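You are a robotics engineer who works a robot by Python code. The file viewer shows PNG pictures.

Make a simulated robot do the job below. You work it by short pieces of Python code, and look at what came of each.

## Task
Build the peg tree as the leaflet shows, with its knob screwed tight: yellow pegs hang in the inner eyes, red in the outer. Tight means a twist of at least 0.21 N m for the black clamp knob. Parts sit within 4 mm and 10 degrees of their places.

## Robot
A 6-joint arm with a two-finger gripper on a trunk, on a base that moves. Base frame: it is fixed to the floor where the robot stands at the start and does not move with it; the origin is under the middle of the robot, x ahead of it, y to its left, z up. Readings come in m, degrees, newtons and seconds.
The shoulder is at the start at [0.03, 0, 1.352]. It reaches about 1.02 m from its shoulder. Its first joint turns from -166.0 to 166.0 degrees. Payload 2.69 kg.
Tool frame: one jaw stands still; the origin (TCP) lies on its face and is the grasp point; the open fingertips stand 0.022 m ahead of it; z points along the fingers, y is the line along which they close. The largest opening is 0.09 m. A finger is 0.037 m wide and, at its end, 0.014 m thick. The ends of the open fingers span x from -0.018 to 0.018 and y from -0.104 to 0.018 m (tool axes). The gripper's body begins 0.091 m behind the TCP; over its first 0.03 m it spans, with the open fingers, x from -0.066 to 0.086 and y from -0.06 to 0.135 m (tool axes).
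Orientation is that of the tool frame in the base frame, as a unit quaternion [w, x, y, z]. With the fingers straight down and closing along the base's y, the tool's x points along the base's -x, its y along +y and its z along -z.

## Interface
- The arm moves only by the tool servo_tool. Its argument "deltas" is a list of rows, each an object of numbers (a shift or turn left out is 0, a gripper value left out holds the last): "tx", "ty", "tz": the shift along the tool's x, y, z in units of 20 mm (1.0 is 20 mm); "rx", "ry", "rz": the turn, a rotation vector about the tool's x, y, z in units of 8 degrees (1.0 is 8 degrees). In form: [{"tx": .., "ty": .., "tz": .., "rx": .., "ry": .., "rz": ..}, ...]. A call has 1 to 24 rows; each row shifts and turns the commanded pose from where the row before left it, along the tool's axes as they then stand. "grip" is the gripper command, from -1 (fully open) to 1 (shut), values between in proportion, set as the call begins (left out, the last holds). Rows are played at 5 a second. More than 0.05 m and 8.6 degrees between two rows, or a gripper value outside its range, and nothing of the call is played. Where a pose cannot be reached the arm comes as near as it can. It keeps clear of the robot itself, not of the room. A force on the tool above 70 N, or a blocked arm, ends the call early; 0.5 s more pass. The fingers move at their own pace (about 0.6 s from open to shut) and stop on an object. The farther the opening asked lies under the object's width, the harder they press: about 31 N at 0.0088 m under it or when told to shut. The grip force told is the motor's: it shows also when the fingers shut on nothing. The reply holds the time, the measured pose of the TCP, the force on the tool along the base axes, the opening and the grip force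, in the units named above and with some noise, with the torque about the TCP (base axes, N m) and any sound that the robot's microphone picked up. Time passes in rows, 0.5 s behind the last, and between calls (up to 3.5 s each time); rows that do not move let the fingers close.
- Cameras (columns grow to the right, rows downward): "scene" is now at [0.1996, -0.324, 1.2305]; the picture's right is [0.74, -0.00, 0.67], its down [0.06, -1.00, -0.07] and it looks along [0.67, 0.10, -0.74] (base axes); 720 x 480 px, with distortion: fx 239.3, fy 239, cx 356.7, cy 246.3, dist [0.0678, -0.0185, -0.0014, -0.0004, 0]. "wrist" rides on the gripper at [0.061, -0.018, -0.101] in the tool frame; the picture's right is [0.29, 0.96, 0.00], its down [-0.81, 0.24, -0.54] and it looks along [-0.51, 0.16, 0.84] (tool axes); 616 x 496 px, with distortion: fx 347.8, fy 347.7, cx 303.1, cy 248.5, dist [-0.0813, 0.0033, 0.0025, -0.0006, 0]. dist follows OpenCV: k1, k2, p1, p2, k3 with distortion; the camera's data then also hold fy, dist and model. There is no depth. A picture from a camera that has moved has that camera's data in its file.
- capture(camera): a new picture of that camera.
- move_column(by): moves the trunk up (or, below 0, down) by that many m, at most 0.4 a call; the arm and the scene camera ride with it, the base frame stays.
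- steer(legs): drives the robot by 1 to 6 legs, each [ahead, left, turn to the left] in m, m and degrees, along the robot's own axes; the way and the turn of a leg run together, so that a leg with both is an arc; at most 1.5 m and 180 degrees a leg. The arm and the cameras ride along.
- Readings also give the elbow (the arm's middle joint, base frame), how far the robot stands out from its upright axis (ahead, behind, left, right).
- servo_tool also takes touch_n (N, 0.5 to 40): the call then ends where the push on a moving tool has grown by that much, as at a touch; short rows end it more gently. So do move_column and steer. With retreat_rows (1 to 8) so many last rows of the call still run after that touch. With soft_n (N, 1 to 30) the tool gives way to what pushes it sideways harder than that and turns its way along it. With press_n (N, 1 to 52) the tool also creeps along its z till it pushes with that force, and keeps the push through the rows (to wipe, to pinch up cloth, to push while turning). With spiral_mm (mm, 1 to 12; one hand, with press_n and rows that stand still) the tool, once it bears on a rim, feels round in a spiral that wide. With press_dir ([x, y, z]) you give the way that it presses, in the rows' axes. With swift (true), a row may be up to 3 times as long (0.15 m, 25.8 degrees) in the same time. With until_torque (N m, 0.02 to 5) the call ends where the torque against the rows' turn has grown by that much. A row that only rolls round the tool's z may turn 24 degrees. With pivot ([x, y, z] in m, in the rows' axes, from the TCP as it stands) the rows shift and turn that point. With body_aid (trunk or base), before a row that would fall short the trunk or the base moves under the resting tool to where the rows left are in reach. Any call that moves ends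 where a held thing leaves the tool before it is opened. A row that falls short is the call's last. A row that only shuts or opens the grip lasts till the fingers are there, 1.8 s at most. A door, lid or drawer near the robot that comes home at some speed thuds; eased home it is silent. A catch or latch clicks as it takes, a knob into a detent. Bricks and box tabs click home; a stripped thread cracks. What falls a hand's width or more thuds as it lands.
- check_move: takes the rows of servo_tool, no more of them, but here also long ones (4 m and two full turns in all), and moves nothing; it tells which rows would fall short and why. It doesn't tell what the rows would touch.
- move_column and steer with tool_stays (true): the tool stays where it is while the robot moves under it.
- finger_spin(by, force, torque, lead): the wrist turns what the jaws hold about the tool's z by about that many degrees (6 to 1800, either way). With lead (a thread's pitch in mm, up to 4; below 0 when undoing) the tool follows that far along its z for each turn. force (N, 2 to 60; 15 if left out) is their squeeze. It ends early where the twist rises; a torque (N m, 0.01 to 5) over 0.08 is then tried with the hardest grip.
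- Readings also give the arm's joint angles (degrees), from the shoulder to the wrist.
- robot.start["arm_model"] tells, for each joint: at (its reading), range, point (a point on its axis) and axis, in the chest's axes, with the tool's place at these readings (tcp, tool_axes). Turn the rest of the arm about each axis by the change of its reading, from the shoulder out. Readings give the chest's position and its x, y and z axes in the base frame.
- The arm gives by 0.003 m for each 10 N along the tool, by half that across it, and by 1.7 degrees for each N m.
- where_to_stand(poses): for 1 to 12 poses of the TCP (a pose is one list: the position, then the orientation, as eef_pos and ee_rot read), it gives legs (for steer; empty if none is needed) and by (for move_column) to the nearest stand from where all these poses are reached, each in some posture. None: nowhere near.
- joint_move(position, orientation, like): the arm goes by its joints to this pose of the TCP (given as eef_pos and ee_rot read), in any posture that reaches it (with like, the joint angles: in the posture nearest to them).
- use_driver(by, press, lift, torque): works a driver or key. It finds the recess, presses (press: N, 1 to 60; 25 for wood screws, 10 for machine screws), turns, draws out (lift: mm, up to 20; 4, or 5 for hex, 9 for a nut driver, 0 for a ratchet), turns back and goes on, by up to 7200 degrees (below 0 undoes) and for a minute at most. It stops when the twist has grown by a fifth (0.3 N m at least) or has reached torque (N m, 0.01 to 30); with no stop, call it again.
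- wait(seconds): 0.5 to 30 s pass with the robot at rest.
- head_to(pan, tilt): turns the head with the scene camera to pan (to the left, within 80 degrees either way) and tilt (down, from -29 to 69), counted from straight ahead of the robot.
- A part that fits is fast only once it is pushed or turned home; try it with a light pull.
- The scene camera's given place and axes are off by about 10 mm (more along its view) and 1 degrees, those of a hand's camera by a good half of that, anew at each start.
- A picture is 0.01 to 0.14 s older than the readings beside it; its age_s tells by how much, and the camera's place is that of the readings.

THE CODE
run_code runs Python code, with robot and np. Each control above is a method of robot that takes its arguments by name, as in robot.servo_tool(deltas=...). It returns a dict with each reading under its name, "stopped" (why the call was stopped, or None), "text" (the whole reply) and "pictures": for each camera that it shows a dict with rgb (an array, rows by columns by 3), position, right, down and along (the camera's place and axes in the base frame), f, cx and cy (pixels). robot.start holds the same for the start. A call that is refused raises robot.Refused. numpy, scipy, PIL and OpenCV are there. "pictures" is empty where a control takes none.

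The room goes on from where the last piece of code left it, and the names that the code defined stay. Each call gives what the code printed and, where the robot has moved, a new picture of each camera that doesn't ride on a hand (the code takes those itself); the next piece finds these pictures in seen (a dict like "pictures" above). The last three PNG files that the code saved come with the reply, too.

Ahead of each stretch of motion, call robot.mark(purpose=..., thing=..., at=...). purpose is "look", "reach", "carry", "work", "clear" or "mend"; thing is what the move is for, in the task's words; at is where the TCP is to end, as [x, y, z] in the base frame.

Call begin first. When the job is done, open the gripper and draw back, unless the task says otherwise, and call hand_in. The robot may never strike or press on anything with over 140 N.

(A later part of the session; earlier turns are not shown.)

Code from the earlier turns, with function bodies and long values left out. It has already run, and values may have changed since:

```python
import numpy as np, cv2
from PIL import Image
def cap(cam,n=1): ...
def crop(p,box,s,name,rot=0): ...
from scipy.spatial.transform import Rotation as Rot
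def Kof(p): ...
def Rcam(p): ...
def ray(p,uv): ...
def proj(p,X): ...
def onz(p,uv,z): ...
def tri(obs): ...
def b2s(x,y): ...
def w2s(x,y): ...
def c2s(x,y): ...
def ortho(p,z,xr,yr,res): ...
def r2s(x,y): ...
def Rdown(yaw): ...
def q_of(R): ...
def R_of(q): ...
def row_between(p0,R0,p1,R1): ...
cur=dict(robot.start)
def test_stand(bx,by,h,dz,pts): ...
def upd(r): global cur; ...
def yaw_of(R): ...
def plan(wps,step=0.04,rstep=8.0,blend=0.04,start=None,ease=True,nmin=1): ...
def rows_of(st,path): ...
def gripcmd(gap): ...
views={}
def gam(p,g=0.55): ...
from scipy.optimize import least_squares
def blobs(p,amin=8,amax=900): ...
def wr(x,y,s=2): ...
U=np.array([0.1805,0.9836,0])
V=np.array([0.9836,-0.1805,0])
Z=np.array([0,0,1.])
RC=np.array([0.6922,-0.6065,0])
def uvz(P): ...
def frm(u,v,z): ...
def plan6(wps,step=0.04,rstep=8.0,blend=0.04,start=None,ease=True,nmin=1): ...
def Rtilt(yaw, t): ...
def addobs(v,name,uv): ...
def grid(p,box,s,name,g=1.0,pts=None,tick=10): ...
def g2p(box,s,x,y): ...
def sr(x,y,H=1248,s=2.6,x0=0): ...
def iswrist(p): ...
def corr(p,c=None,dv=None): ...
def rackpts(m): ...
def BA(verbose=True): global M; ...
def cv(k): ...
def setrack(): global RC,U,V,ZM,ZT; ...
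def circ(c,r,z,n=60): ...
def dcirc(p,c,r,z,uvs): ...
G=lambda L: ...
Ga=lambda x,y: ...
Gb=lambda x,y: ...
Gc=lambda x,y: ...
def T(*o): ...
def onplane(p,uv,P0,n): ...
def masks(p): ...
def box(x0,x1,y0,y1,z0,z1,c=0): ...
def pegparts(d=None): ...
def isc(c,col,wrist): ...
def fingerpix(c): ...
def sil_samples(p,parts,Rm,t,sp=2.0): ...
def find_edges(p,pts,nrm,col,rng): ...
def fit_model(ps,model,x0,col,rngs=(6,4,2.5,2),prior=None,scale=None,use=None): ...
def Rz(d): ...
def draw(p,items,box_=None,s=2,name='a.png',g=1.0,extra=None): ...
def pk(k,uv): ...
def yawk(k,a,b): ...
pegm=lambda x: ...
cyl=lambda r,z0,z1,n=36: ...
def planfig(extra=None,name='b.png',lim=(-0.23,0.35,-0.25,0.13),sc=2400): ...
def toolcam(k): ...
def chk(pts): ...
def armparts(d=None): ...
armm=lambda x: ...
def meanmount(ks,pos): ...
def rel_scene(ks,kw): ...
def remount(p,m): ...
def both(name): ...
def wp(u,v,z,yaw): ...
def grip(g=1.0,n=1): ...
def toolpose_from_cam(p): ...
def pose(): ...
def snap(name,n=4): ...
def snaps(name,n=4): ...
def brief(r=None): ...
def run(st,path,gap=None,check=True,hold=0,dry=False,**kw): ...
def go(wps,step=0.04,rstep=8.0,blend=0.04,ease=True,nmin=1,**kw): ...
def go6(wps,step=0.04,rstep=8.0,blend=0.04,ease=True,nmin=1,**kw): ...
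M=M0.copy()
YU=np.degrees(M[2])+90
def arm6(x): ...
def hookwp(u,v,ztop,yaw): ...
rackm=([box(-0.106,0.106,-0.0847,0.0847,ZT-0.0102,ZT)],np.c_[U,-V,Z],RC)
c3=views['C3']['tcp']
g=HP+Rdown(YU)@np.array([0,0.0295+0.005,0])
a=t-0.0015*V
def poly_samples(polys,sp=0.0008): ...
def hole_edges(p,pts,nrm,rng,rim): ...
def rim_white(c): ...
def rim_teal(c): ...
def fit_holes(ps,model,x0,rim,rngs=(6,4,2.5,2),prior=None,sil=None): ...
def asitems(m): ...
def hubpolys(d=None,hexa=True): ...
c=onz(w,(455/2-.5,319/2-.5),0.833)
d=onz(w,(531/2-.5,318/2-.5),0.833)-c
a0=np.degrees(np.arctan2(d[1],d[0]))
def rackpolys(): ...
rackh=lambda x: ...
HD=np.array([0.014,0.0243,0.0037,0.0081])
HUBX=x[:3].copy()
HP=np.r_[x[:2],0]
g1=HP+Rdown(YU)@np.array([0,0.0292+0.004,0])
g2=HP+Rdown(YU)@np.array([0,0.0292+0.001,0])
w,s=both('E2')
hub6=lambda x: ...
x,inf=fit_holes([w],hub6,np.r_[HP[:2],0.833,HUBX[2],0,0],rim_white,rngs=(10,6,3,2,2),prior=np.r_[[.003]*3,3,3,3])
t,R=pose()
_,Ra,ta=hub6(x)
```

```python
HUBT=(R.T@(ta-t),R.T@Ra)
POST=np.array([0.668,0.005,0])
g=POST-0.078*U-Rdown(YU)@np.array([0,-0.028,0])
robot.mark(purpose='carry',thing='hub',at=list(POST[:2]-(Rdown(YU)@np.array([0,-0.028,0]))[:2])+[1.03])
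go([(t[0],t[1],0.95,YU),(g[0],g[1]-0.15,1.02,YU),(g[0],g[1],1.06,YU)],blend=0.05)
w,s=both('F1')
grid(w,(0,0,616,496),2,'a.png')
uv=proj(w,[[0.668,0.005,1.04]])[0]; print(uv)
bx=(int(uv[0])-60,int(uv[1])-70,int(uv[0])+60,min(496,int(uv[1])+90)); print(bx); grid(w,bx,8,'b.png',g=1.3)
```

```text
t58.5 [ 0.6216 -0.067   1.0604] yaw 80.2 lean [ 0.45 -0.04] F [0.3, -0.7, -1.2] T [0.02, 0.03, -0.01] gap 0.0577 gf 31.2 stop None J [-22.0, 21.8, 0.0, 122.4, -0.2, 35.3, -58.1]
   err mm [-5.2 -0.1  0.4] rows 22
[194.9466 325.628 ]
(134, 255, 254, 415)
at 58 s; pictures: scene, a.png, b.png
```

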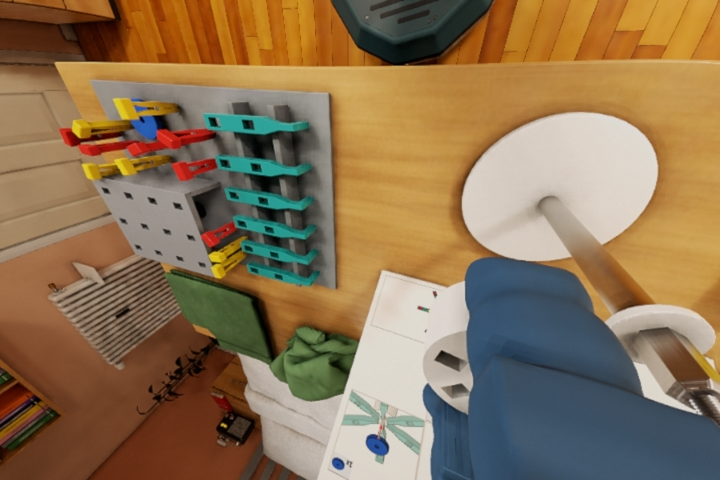

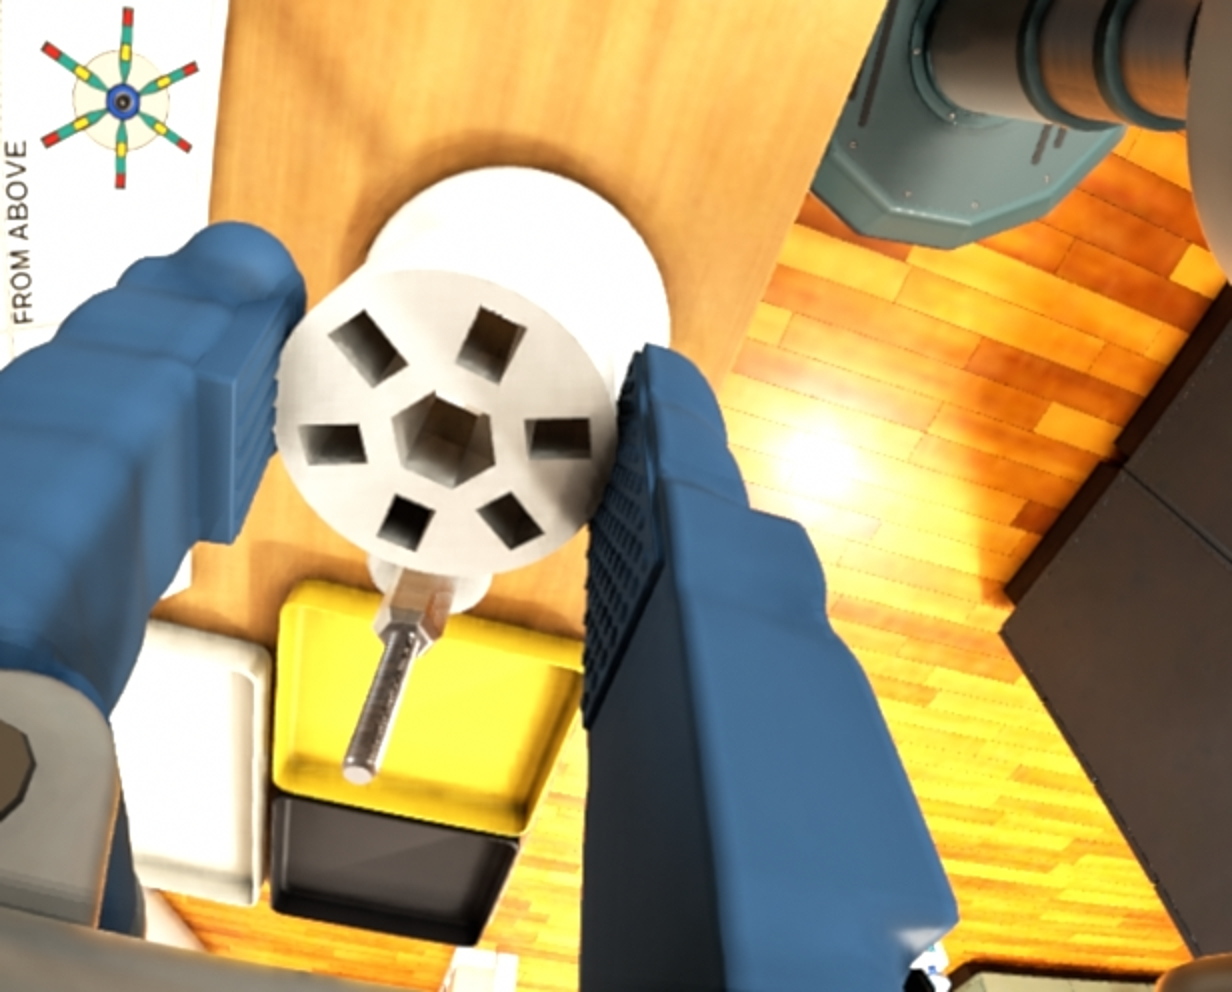

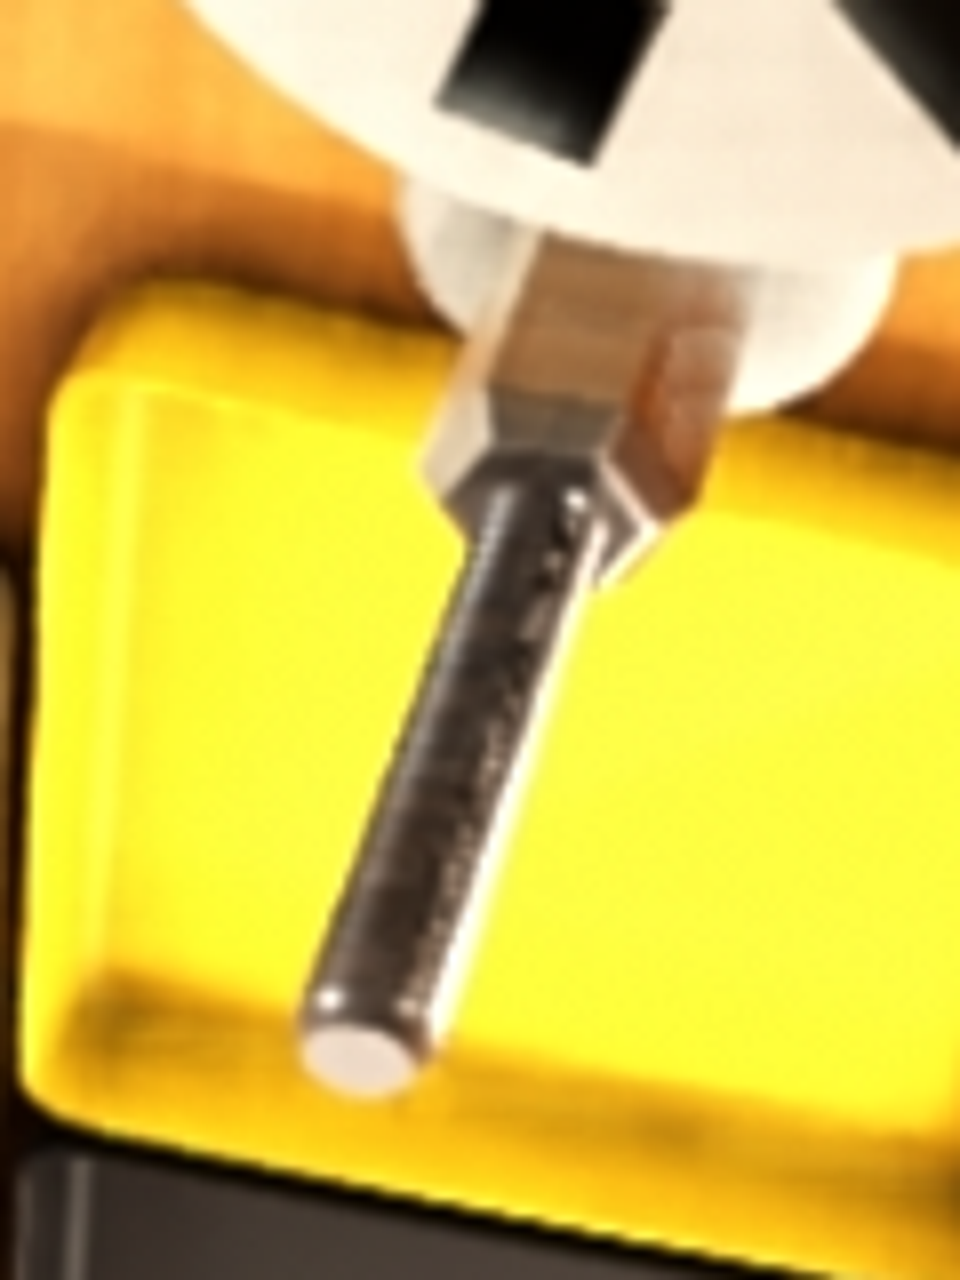

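```python
grid(s,(590,285,720,435),8,'a.png',g=0.8)
grid(s,(315,375,435,480),9,'b.png',g=1.2)
grid(views['sF1'],(440,90,680,290),5,'c.png',g=1.3)
```

```text
at 58 s; pictures: a.png, b.png, c.png
```

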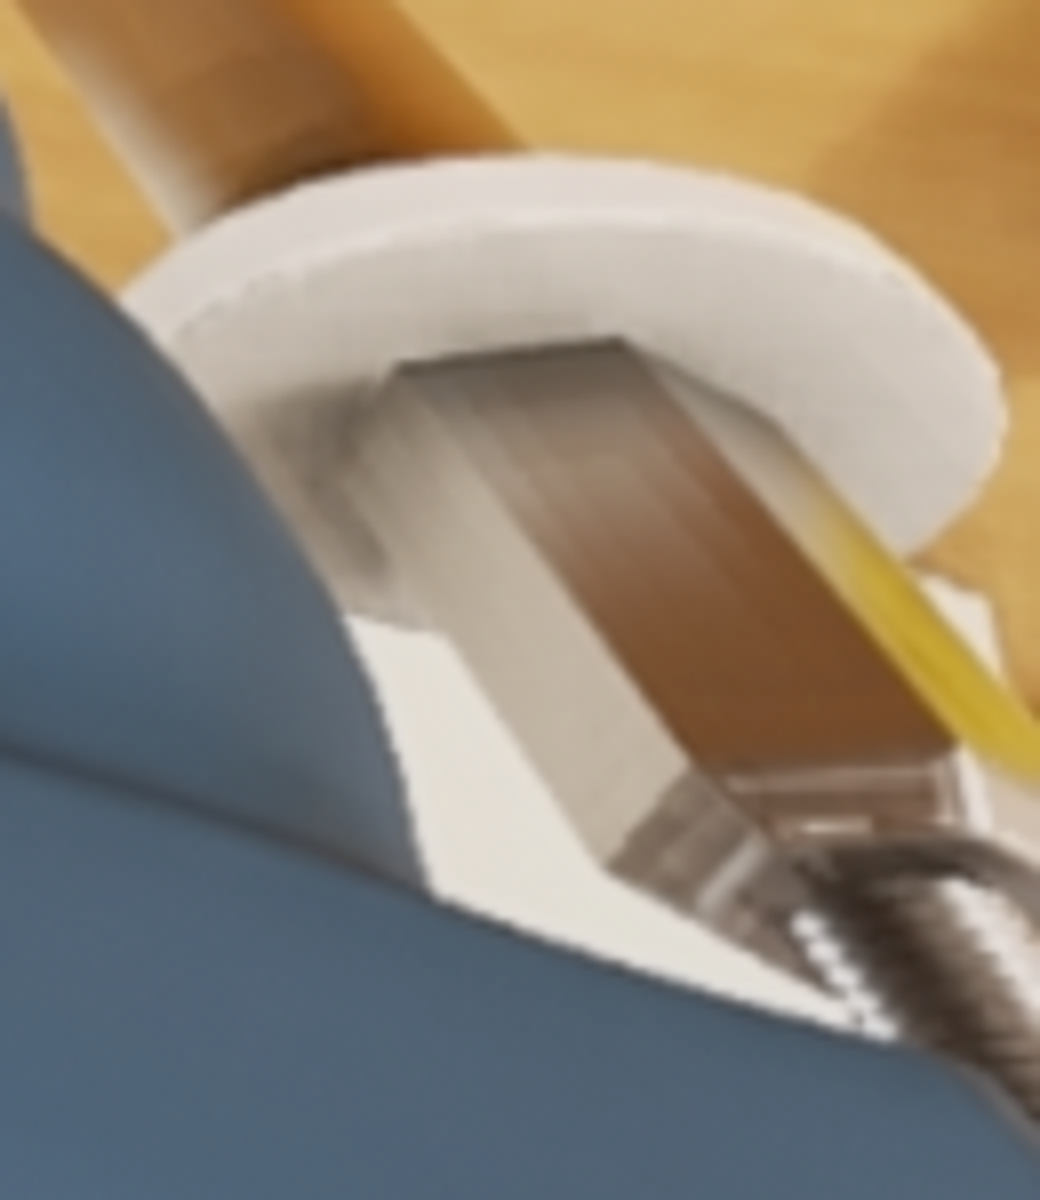

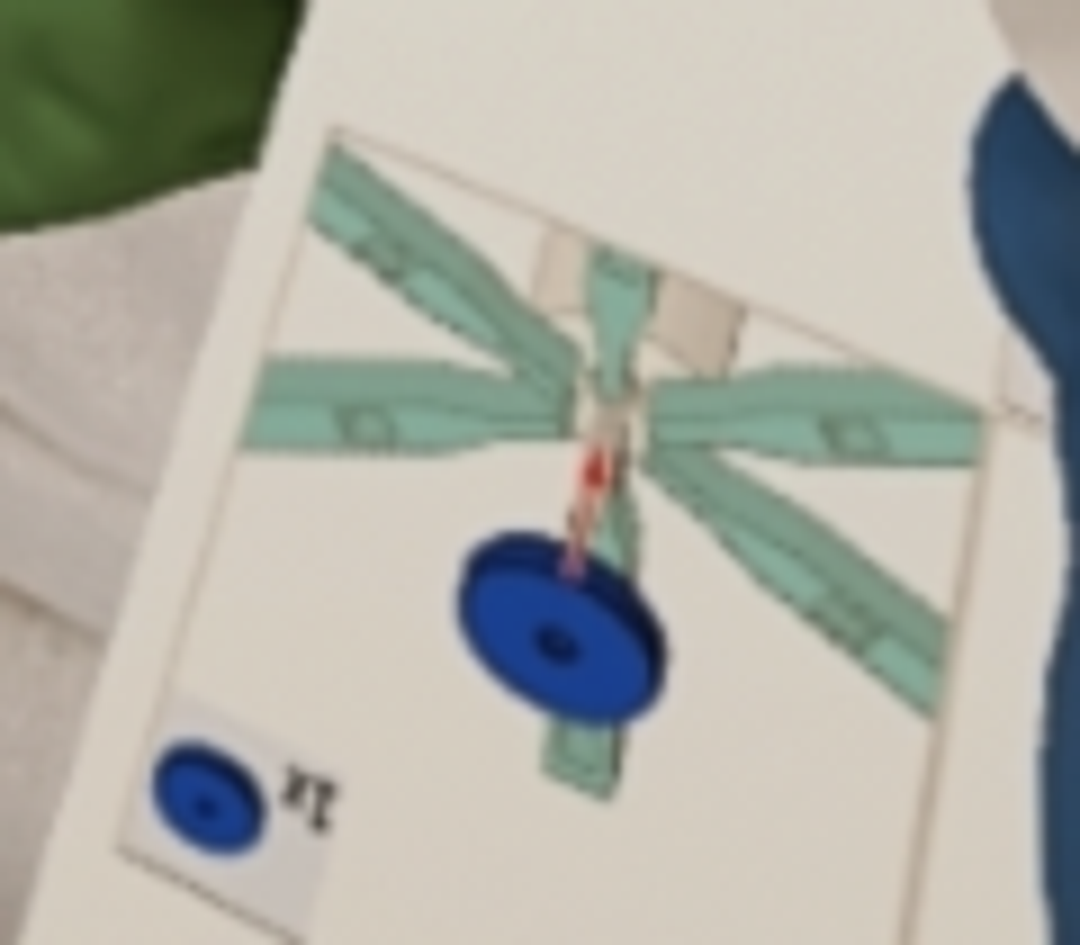

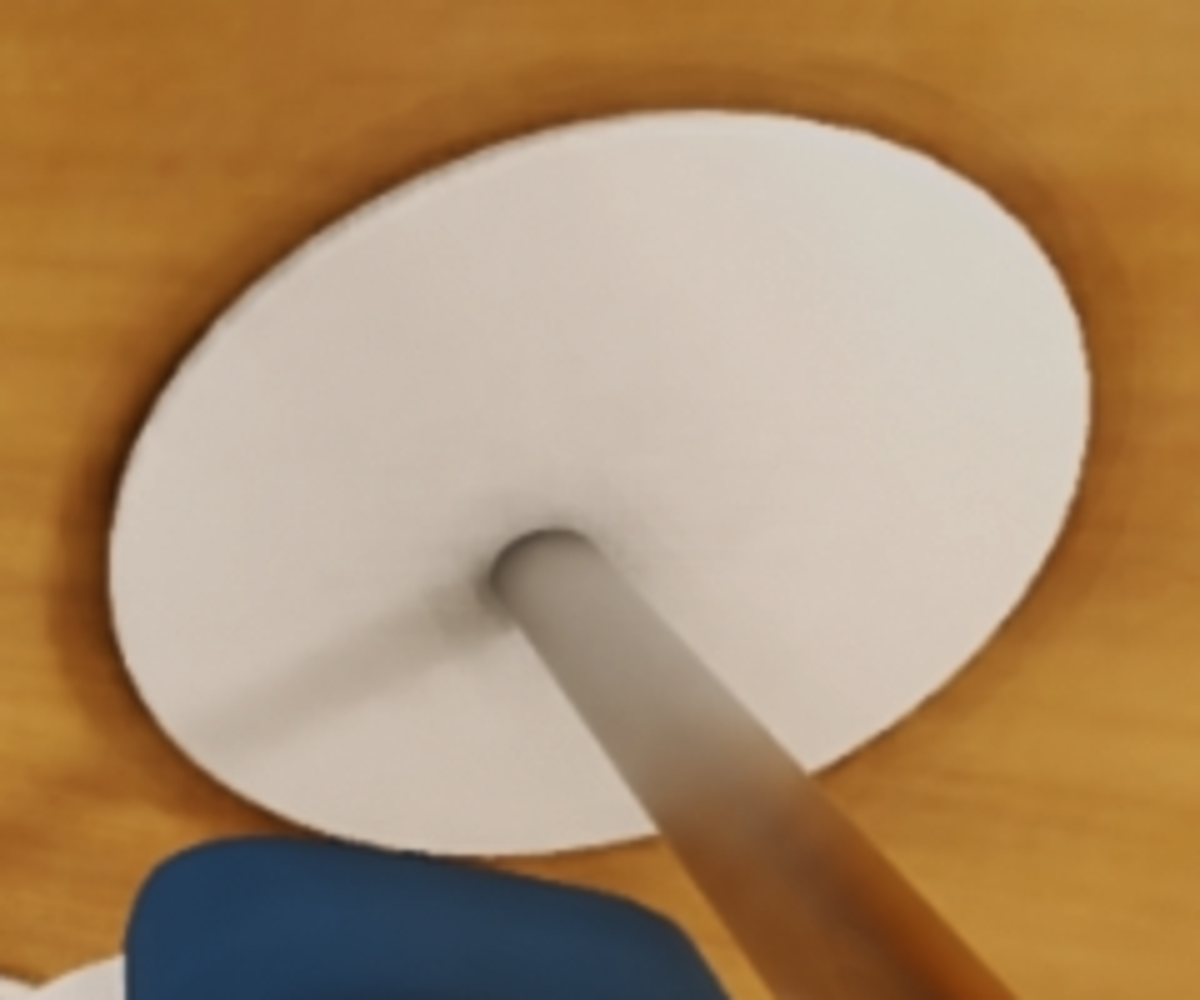

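```python
Gs=lambda x,y:g2p((590,285),8,x,y); Gw=lambda x,y:g2p((134,255),8,x,y)
Ap,e=tri([(s,Gs(697,768)),(w,Gw(622,402))]); Bp,e2=tri([(s,Gs(958,745)),(w,Gw(697,497))]); Dp,e3=tri([(s,Gs(603,868)),(w,Gw(490,388))]); print(Ap,Bp,Dp,e,e2,e3)
def hexc(x,k,z): a=np.radians(x[2]+60*k); return np.array([x[0]+x[3]*np.cos(a),x[1]+x[3]*np.sin(a),z])
def res(x):
    r=[proj(s,hexc(x,k,x[4]))[0]-Gs(*q) for k,q in [(0,(400,366)),(-1,(622,338)),(-2,(770,418))]]
    r+=[proj(s,hexc(x,k,x[5]))[0]-Gs(*q) for k,q in [(0,(697,768)),(-1,(958,745)),(1,(603,868))]]
    r+=[proj(w,hexc(x,k,x[5]))[0]-Gw(*q) for k,q in [(0,(622,402)),(-1,(697,497)),(1,(490,388)),(2,(420,465))]]
    r+=[proj(w,[x[0],x[1],x[6]])[0]-Gw(360,1060)]
    return np.concatenate(r)
a0=np.degrees(np.arctan2(Ap[1]-0.005,Ap[0]-0.666))
so=least_squares(res,[0.666,0.005,a0,0.009,1.0,1.03,1.076],x_scale='jac'); PX=so.x; print(PX,so.fun.round(1))
x,inf=fit_holes([w],hub6,np.r_[pose()[0]+pose()[1]@HUBT[0],HUBX[2],0,0],rim_white,rngs=(6,3,2,2),prior=np.r_[[.002]*3,3,3,3]); print(x,inf['n'],inf['rms'])
t,R=pose(); _,Ra,ta=hub6(x); print('in tool',R.T@(ta-t),R.T@Ra)
print('hub corner angle',(x[3]+30)%60,'post corner angle',PX[2]%60)
print('base centre',onz(s,g2p((440,90),5,548,578),0.818),onz(s,g2p((440,90),5,548,578),0.825))
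```

```text
[ 0.6602 -0.0068  1.0367] [0.6555 0.0006 1.0368] [ 0.6682 -0.0076  1.0373] [[-1.5, -0.9], [-0.2, 0.8]] [[-1.6, -0.9], [-0.1, 0.8]] [[-0.8, -0.5], [-0.1, 0.4]]
[   0.6645    0.0006 -122.03      0.0088    1.0117    1.0369    1.0792] [ 0.1 -0.1 -0.2  0.2 -0.3  0.3 -0.8 -1.  -0.2 -0.3 -0.  -0.6  0.5  1.2
 -0.5  1.4 -0.6  0.6 -0.2  1.   0.   0. ]
[   0.6492   -0.0711    1.0643 -171.5672    0.1932    0.6377] 314 0.32
in tool [-0.0006 -0.028  -0.0036] [[ 0.3134  0.9496 -0.0102]
 [ 0.9496 -0.3134 -0.0012]
 [-0.0043 -0.0093 -0.9999]]
hub corner angle 38.43284130562827 post corner angle 57.96999477094327
base centre [0.6719 0.0059 0.818 ] [0.6692 0.0038 0.825 ]
at 58 s; pictures: none, as the robot has not moved
```

```python
_isc=isc
def isc(c,col,wrist):
    if col=='w': return (c.min(-1)>0.74*c.max(-1))&(c.mean(-1)>100)
    return _isc(c,col,wrist)
basem=lambda x:([cyl(x[2],0.8035,x[3],48)],np.eye(3),np.array([x[0],x[1],0]))
for ks in (['sF1'],['sF1','F1'],['F1','C1','D5'],['sF1','F1','C1','D5','S0','S1','B1','W1']):
    x,inf=fit_model([cv(k) for k in ks],basem,[0.668,0.004,0.085,0.816],'w',rngs=(8,5,3,2),prior=np.array([.01]*4)); print(ks,x,inf['n'],inf['rms'])
BASE=x
def hexprism(r,z0,z1,r1=None): return np.vstack([circ([0,0],r,z0,6),circ([0,0],r1 or r,z1,6)])
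postm=lambda x:([hexprism(0.0088,x[4],x[5]),cyl(0.0035,x[5],x[6],16),cyl(0.018,x[4]-0.004,x[4]),cyl(0.008,0.816,x[4]-0.004,16)],Rz(x[2]),np.r_[x[:2],0])
a=draw(s,[postm(PX),basem(BASE)],(440,90,720,440),3,None); b=draw(w,[postm(PX),basem(BASE)],(140,70,360,420),3,None)
Image.fromarray(np.hstack([a,b])).save('a.png')
```

```text
['sF1'] [0.6656 0.0014 0.0829 0.8141] 232 0.13101683754678606
['sF1', 'F1'] [0.6647 0.0006 0.0823 0.8167] 343 0.2882807196685292
['F1', 'C1', 'D5'] [ 0.6646 -0.0002  0.0819  0.8167] 311 0.4565961401581907
['sF1', 'F1', 'C1', 'D5', 'S0', 'S1', 'B1', 'W1'] [0.6648 0.0007 0.0824 0.8162] 753 0.4666403125529883
at 58 s; pictures: a.png
```

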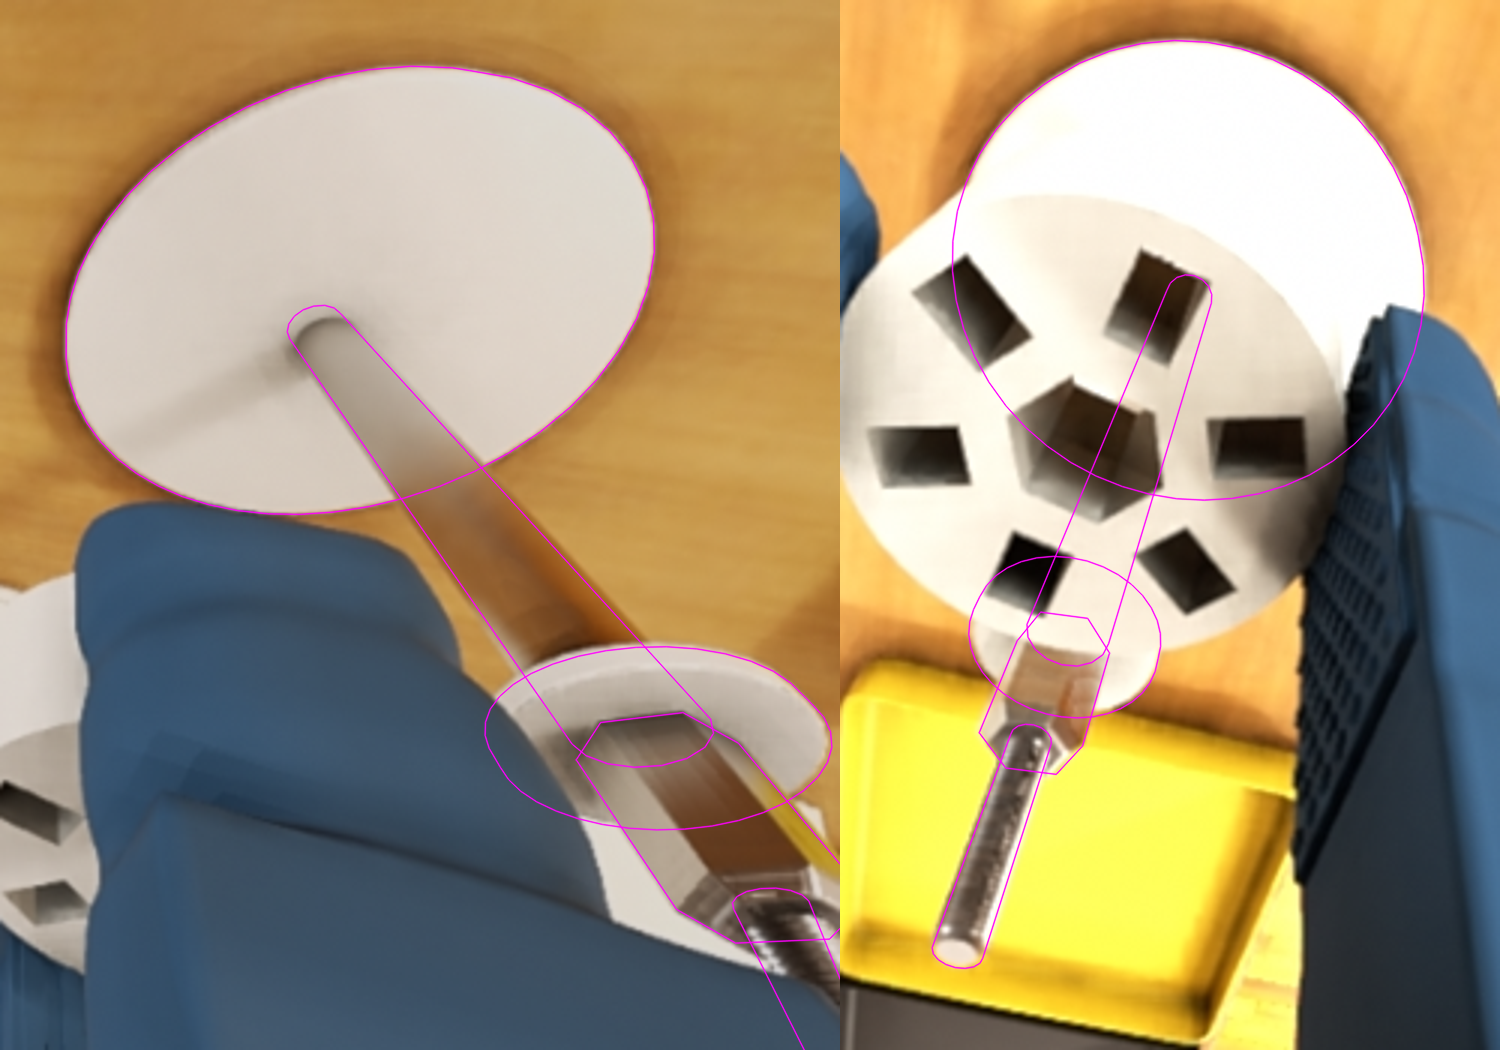

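```python
POST=np.array([0.6646,0.0005,0]); HUBT=(R.T@(ta-t),R.T@Ra)
yh=yaw_of(R)+(PX[2]%60-(x[3]+30)%60 if False else 19.55)
g=POST-Rdown(yh)@HUBT[0]*[1,1,0]
go([(t[0]+0.003,t[1]+0.015,1.122,yaw_of(R)+8),(g[0],g[1],1.124,yh),(g[0],g[1],1.10,yh),(g[0],g[1],1.073,yh)],step=0.025,blend=0.016)
w,s=both('F2')
t,R=pose(); Ra0=R@HUBT[1]
x,inf=fit_holes([w],hub6,np.r_[t+R@HUBT[0],np.degrees(np.arctan2(Ra0[1,0],Ra0[0,0])),0,0],rim_white,rngs=(6,3,2,2),prior=np.r_[[.002]*3,3,3,3]); print(x,inf['n'],inf['rms'],(x[3]+30)%60)
a=draw(w,[hub6(x),postm(PX)],(170,160,280,270),8,None); grid(w,(170,160,280,270),8,'b.png')
Image.fromarray(a).save('a.png')
draw(s,[postm(PX),basem(BASE)],(380,140,620,420),4,'c.png')
```

```text
t60.4 [ 0.6405 -0.0041  1.0733] yaw 99.8 lean [-0.06  0.02] F [0.4, -0.1, -0.7] T [0.01, 0.03, -0.01] gap 0.0577 gf 30.9 stop None J [-27.9, 25.0, 0.0, 114.0, 0.2, 41.0, -72.1]
   err mm [3.4 0.7 0.3] rows 8
[   0.668     0.0013    1.0768 -151.9801   -0.1833    0.3017] 308 0.26 58.019919846752
at 60 s; pictures: scene, b.png, a.png, c.png
```

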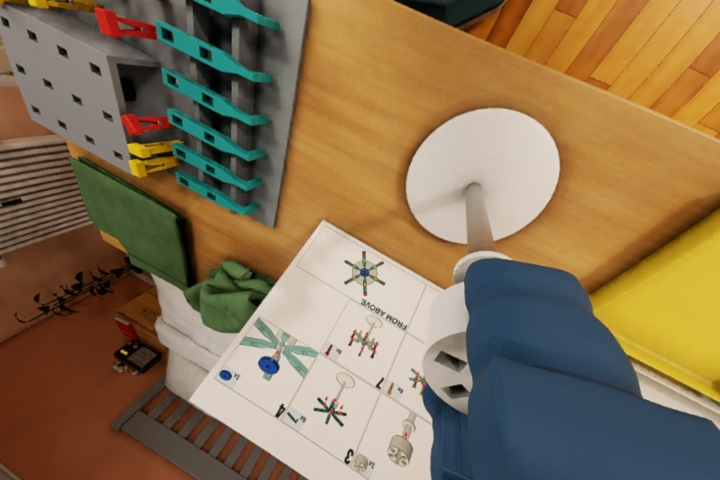

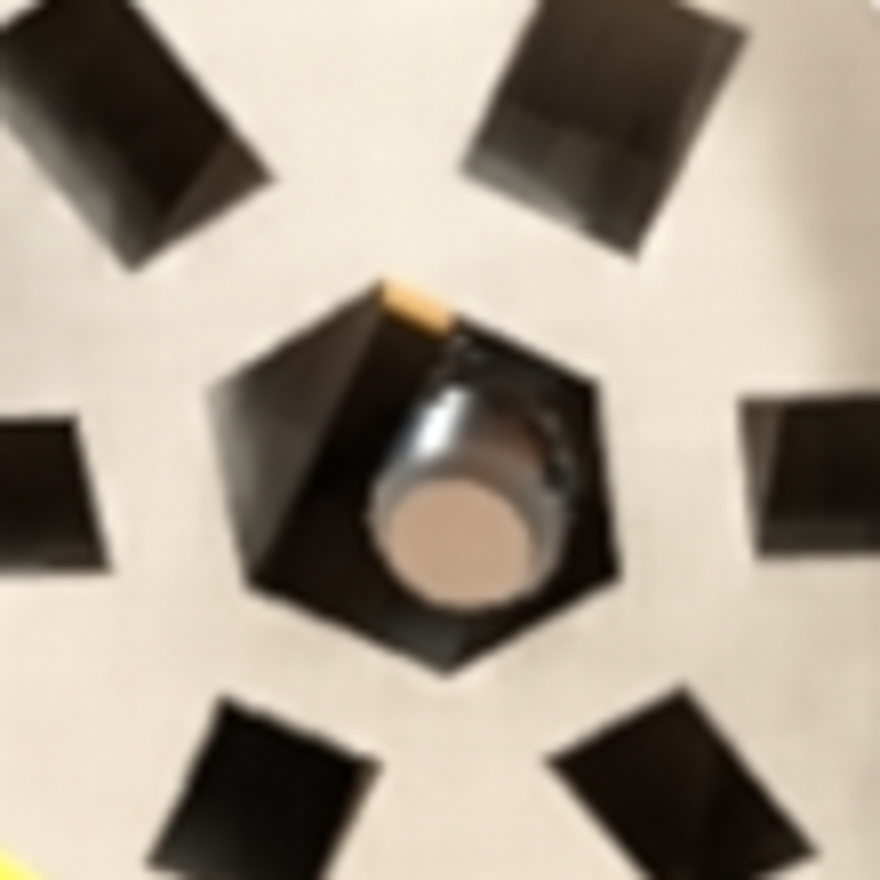

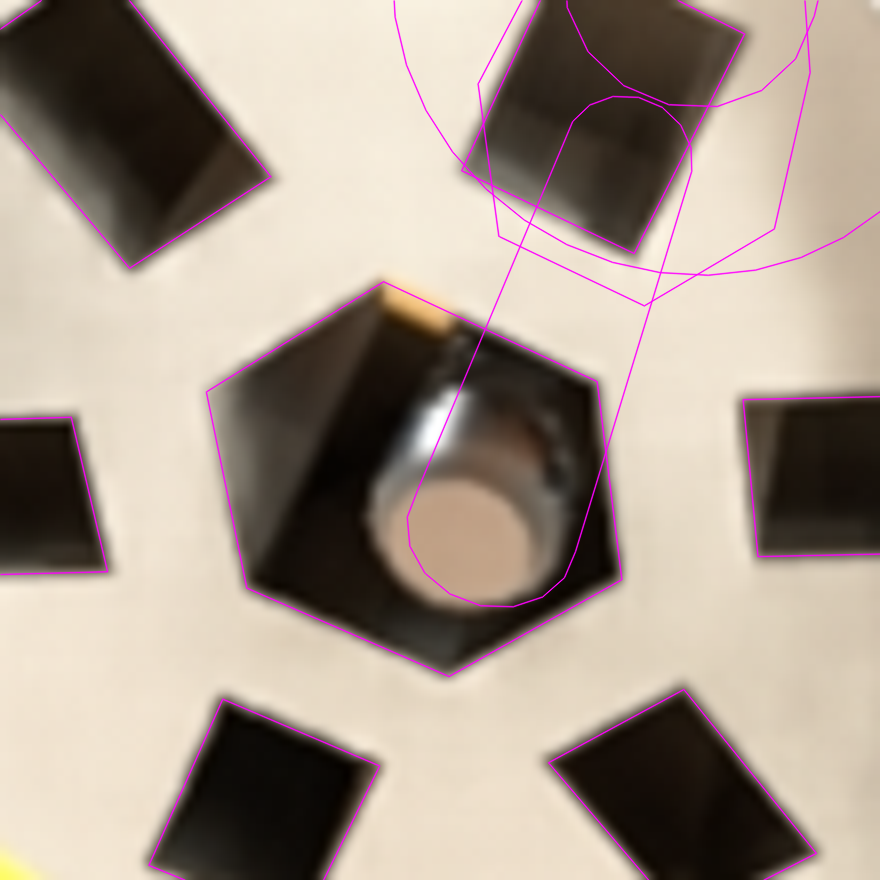

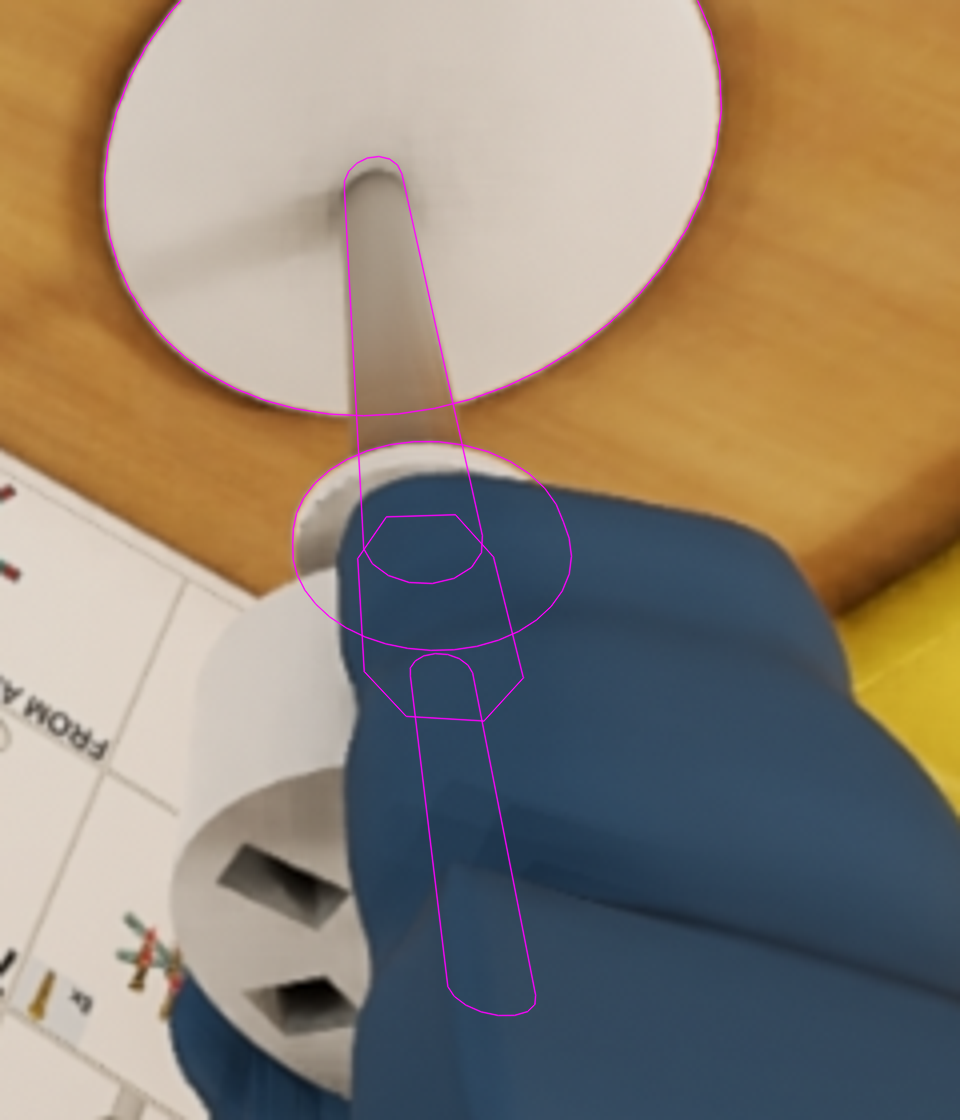

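```python
rod=onz(w,g2p((170,160),8,459,542),1.079); print('rod',rod,'hub',x[:3])
d=rod[:2]-x[:2]; print(d*1000)
t,R=pose()
robot.mark(purpose='carry',thing='hub',at=[t[0]+d[0],t[1]+d[1],1.037])
go([(t[0]+d[0],t[1]+d[1],t[2]-0.004,yaw_of(R)),(t[0]+d[0],t[1]+d[1],1.032,yaw_of(R))],step=0.004,blend=0.001,touch_n=6,ease=False)
w,s=both('F3')
t,R=pose(); Ra0=R@HUBT[1]
x,inf=fit_holes([w],hub6,np.r_[t+R@HUBT[0],np.degrees(np.arctan2(Ra0[1,0],Ra0[0,0])),0,0],rim_white,rngs=(6,3,2,2),prior=np.r_[[.002]*3,3,3,3]); print(x,inf['n'],inf['rms'],(x[3]+30)%60)
grid(w,(110,110,340,380),4.5,'a.png')
```

```text
rod [0.6655 0.0017 1.079 ] hub [0.668  0.0013 1.0768]
[-2.4366  0.3627]
t63.4 [ 0.638  -0.0056  1.0397] yaw 99.8 lean [0.06 0.27] F [1.0, -0.3, 1.0] T [0.04, -0.03, 0.01] gap 0.0577 gf 30.8 stop stopped in row 11: the force on the tool changed by as much as was asked; the commanded pose now lies on the row's line, as far along as the tool got J [-28.0, 28.3, 0.0, 115.6, 0.3, 35.8, -72.1]
    ["stopped in row 11: the force on the tool changed by as much as was asked; the commanded pose now lies on the row's line, as far along as the tool got"]
   err mm [-0.1 -1.8  7.7] rows 11
[   0.6655   -0.0003    1.0435 -152.1153    0.4052    0.0474] 285 0.38 57.88470476120824
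at 63 s; pictures: scene, a.png
```

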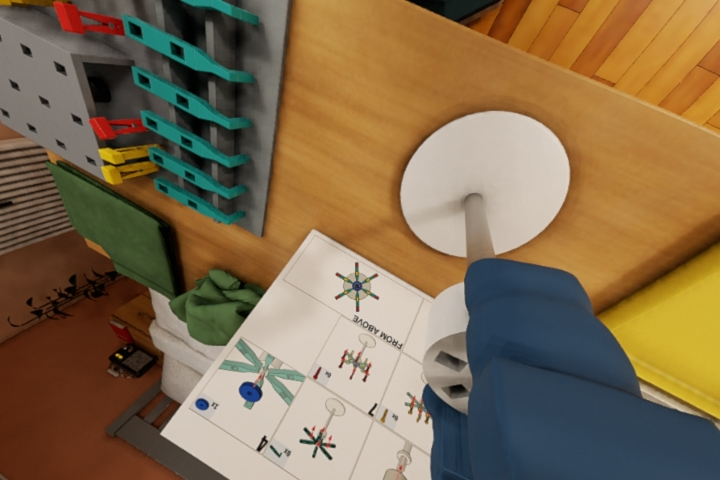

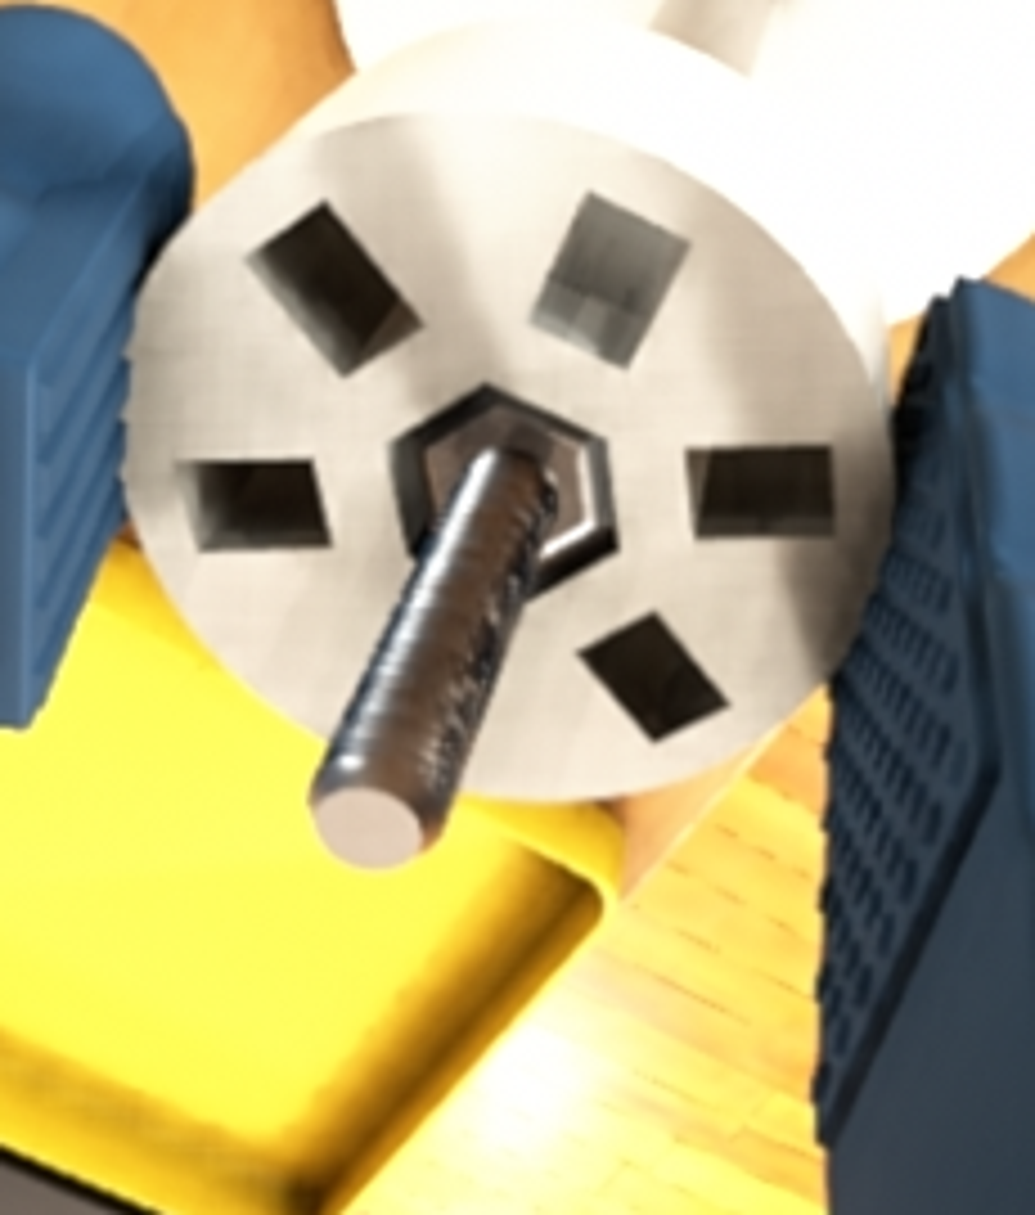

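```python
o,d=ray(w,g2p((110,110),4.5,367,826)); tt=np.linalg.lstsq(d[:2,None],(x[:2]-o[:2]),rcond=None)[0][0]; P=o+d*tt; print(P,P[2]-x[2])
p=cv('sF2'); im=Image.fromarray(p['rgb'])
# rectify the leaflet
src=np.float32([[323,220],[190,402],[309,478],[440,290]])
crop(p,(180,210,440,480),4.5,'a.png',205)
```

```text
[ 0.6655 -0.0003  1.0809] 0.03746104367474978
at 63 s; pictures: a.png
```

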